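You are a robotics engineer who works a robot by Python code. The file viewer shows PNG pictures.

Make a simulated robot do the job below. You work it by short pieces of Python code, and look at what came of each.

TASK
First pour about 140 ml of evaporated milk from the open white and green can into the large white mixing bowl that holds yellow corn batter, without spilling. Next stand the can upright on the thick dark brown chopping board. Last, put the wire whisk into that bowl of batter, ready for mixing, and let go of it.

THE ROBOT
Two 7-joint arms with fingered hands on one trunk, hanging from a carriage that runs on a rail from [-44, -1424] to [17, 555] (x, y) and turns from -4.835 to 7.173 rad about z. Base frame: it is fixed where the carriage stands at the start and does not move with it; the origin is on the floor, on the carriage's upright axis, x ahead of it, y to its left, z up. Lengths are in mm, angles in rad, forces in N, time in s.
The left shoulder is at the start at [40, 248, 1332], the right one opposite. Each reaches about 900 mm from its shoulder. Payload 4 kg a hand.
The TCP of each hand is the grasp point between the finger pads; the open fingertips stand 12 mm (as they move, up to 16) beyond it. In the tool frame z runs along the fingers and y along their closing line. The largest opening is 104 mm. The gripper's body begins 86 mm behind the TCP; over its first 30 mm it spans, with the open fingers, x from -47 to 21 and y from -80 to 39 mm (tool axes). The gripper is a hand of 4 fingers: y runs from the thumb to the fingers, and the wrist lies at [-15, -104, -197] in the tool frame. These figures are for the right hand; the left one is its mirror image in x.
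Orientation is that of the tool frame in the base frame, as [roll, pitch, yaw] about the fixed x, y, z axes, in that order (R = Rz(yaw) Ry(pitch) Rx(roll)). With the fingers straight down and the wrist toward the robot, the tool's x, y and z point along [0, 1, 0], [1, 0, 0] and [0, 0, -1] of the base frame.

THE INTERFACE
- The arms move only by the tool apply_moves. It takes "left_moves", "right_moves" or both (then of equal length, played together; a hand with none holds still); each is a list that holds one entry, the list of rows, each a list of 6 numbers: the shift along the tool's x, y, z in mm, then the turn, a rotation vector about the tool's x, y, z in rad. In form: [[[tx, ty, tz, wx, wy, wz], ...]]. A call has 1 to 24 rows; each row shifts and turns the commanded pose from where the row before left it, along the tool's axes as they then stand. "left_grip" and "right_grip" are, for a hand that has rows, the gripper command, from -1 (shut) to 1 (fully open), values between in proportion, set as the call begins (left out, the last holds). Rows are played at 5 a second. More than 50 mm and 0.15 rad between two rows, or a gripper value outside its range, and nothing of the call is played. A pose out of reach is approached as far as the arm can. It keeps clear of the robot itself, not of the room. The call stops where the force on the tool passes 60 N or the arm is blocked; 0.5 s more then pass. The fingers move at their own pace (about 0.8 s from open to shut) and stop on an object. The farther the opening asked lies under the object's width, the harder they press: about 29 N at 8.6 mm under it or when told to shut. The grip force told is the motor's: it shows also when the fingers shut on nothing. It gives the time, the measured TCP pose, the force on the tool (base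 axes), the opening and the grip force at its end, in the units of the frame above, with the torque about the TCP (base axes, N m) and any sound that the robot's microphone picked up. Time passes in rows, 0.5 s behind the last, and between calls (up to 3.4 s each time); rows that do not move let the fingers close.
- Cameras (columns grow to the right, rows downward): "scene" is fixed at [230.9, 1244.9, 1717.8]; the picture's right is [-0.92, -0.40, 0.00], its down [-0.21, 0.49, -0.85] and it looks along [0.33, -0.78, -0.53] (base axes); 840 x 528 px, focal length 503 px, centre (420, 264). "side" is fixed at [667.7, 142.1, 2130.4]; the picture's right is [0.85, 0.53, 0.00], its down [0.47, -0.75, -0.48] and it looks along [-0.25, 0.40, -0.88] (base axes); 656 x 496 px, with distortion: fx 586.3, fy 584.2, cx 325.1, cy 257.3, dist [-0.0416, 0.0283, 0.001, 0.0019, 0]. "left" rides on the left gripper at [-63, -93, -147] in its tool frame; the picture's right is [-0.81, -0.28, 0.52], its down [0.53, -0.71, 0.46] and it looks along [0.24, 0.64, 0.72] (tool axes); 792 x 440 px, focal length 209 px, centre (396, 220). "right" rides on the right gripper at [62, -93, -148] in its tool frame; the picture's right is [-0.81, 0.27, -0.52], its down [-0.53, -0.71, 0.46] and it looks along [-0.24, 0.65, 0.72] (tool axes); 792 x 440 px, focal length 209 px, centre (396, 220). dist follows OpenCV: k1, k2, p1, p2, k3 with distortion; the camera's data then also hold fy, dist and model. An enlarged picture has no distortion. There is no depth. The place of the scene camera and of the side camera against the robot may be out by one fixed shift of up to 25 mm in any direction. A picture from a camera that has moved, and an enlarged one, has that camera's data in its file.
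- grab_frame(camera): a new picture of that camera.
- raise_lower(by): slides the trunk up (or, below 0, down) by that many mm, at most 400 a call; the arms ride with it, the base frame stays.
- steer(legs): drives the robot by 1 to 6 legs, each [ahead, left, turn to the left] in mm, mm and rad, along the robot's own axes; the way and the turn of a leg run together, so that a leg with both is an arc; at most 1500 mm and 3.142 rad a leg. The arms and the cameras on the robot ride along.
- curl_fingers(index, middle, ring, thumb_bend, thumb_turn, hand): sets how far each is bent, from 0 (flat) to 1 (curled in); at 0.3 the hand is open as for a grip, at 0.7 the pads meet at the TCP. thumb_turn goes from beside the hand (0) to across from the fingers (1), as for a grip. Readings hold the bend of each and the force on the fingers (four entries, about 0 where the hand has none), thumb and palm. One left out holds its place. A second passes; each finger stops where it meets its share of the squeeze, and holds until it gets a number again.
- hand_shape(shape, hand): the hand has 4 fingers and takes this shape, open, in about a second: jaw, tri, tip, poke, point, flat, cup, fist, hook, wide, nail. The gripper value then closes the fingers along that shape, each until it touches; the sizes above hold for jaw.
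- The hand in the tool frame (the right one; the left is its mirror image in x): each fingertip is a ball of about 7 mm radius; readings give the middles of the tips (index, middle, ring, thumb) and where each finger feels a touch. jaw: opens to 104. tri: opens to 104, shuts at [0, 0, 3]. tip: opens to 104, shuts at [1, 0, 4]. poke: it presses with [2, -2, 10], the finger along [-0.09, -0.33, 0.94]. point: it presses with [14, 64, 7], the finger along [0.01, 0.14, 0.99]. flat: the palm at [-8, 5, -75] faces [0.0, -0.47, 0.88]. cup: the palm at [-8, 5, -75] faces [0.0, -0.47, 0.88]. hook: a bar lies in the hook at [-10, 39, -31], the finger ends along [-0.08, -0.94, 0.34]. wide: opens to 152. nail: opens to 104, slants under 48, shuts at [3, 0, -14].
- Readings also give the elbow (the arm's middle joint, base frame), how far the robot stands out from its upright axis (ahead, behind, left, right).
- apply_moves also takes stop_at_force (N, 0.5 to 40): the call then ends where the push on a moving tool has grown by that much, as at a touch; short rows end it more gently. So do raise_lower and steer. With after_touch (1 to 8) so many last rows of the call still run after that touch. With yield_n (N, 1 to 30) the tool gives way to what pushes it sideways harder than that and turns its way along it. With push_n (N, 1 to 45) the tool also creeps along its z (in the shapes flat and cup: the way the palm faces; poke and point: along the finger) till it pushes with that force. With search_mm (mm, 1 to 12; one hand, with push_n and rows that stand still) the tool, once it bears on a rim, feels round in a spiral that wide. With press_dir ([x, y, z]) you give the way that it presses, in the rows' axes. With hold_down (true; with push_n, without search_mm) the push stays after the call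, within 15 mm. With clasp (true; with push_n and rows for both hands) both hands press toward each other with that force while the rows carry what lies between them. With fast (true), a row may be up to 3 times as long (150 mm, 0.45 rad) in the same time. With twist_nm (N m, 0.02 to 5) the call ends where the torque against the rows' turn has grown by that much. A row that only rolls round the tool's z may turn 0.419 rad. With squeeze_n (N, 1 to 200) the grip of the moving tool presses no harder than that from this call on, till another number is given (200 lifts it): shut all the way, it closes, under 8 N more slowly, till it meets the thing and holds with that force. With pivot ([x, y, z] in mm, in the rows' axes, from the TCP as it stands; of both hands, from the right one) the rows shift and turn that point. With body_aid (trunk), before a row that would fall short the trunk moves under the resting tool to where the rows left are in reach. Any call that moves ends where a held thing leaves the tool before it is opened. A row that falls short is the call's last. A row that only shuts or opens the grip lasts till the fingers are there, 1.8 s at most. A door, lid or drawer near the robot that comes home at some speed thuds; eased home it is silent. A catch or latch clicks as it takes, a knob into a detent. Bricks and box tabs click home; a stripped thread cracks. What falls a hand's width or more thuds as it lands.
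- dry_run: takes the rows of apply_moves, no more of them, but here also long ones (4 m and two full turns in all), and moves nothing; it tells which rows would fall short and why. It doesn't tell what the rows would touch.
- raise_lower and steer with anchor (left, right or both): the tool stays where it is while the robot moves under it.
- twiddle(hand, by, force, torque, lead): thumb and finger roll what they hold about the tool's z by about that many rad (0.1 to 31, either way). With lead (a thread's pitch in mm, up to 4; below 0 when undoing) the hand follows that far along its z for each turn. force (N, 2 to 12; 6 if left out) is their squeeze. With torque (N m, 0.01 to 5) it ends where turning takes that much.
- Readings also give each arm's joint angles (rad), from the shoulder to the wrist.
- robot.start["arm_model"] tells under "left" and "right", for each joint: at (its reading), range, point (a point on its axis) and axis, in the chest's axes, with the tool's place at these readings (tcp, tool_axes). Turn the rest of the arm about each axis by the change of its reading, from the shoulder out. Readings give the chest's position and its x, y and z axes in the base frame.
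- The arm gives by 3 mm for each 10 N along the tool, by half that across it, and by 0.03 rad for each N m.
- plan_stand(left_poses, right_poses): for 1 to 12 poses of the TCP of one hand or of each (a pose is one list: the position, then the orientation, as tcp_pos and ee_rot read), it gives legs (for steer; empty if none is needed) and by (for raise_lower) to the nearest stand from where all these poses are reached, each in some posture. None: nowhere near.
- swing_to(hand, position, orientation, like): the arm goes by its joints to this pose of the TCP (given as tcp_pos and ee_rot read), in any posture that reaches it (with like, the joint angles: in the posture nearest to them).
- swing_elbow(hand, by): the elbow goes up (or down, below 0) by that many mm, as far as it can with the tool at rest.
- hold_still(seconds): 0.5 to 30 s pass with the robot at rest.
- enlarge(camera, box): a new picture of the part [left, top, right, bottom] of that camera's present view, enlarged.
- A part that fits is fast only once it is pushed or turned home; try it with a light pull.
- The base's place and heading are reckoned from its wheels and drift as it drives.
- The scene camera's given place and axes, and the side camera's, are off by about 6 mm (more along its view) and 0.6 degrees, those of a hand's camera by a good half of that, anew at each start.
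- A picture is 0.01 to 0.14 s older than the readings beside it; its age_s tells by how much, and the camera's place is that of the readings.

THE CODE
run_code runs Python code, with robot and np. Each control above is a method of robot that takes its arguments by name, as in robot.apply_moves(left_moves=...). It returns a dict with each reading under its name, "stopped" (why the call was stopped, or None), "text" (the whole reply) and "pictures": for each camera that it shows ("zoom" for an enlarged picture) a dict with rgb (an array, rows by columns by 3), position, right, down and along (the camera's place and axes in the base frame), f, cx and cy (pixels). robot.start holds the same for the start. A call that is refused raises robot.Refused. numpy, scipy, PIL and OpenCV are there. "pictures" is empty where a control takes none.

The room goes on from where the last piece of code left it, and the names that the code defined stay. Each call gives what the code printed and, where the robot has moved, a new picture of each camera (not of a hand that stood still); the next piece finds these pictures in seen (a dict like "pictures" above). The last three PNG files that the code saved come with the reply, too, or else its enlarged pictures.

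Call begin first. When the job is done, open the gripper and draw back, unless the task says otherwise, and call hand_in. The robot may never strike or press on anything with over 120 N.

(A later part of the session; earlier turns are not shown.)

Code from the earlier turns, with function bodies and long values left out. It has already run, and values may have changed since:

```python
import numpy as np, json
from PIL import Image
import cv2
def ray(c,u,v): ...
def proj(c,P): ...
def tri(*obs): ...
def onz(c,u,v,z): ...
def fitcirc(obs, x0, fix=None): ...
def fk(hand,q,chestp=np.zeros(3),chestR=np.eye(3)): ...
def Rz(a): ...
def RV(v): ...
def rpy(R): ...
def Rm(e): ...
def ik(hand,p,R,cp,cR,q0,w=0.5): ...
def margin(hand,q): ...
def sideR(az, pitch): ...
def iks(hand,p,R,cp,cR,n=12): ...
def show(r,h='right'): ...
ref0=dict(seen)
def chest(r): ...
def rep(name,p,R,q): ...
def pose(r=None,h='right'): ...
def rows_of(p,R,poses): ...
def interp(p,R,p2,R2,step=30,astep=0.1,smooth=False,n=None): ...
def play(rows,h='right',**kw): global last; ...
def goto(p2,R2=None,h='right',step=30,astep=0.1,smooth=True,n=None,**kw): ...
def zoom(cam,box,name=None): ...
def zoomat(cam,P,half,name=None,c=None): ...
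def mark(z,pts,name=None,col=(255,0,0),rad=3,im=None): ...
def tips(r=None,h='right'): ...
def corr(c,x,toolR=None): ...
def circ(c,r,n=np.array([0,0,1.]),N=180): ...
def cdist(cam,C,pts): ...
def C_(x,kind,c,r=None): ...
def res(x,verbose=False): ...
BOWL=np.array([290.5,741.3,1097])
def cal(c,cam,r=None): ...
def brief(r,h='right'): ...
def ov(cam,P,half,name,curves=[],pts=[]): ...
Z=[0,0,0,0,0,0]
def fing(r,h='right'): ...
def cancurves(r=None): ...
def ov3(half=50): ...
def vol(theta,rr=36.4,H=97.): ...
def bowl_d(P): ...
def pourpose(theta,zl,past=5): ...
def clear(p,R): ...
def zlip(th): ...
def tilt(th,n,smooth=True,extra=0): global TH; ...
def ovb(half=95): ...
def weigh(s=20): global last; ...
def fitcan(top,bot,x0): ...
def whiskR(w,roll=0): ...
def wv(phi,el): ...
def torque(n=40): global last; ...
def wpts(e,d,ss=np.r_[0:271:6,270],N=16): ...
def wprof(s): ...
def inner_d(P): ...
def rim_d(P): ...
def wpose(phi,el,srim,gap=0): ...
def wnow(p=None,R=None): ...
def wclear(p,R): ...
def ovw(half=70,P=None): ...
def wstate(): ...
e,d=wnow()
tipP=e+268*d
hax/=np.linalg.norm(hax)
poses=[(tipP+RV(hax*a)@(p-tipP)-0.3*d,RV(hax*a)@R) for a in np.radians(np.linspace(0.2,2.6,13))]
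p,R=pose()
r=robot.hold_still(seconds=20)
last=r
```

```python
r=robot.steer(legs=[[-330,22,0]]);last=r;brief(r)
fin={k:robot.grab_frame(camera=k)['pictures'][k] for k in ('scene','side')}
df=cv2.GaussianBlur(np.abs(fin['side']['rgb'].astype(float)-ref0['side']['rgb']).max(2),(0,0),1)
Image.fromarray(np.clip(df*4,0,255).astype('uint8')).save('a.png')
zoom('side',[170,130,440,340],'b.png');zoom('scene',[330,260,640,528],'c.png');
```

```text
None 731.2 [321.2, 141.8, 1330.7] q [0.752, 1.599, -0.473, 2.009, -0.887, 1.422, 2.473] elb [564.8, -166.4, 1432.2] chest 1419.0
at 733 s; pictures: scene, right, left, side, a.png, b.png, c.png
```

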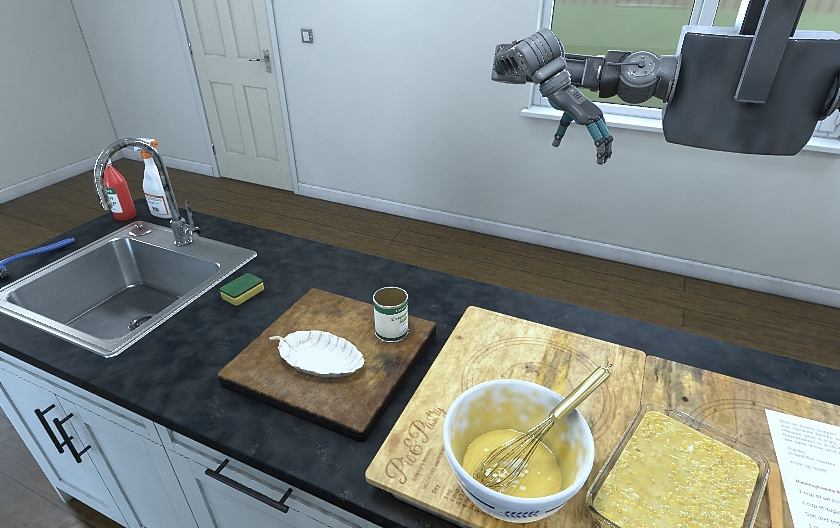

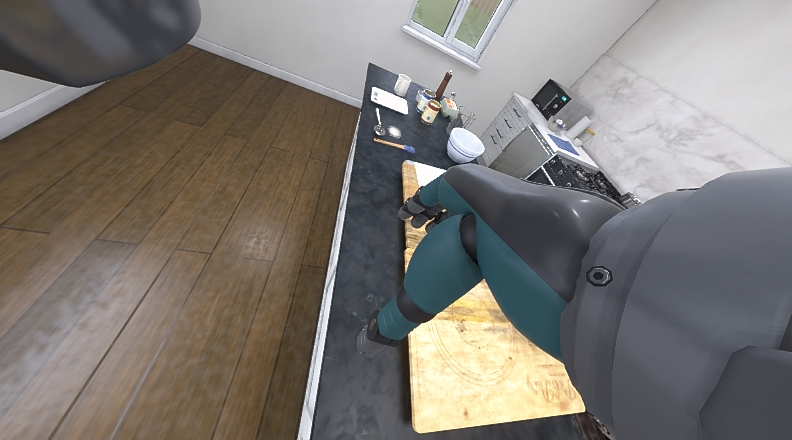

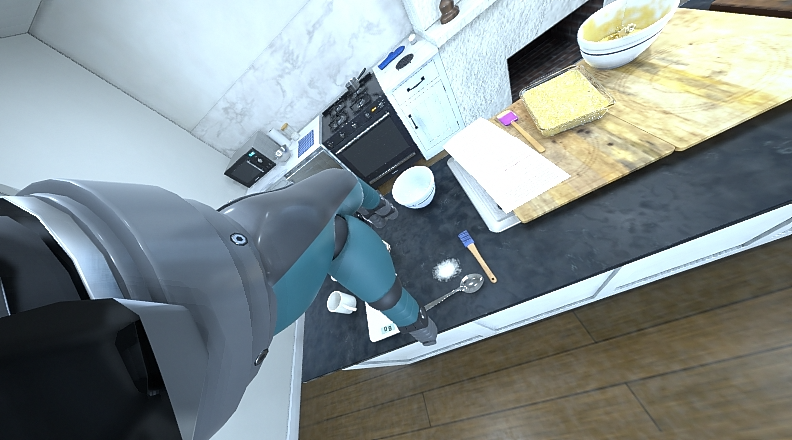

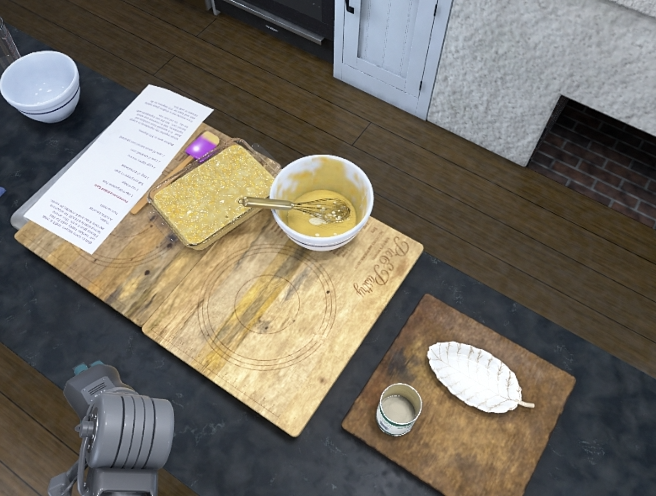

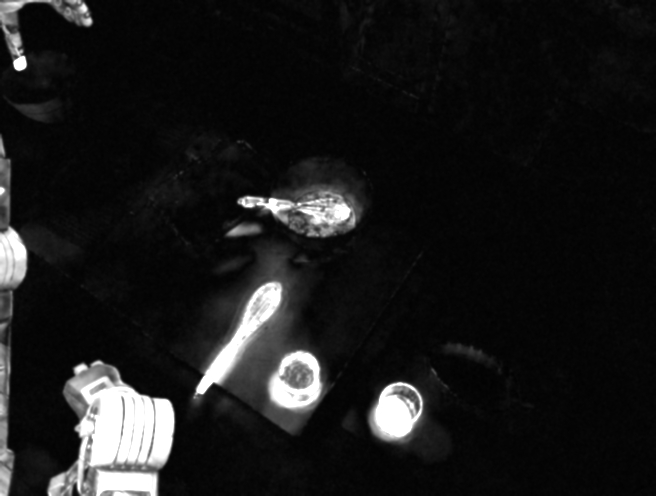

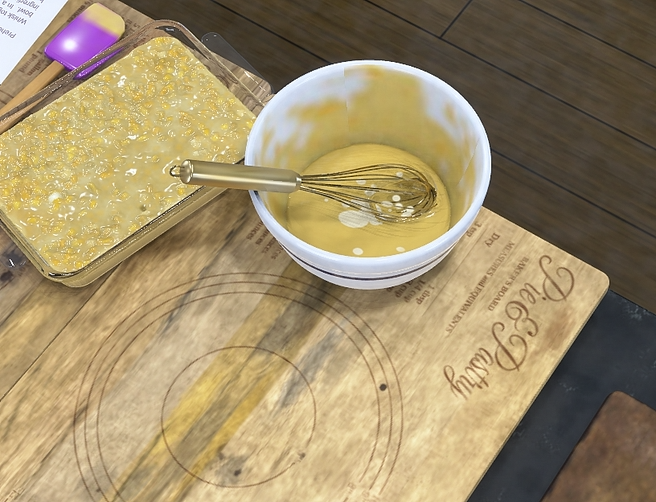

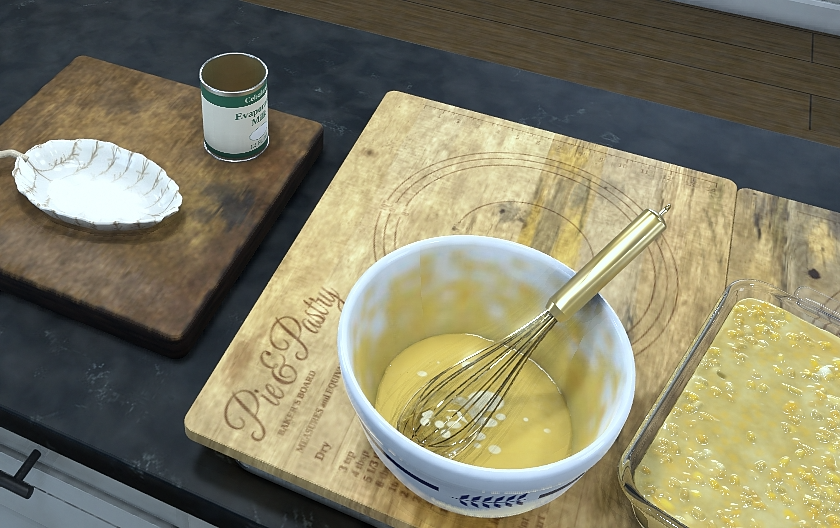

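Request:
hand_in()

```text
Handed in.
```

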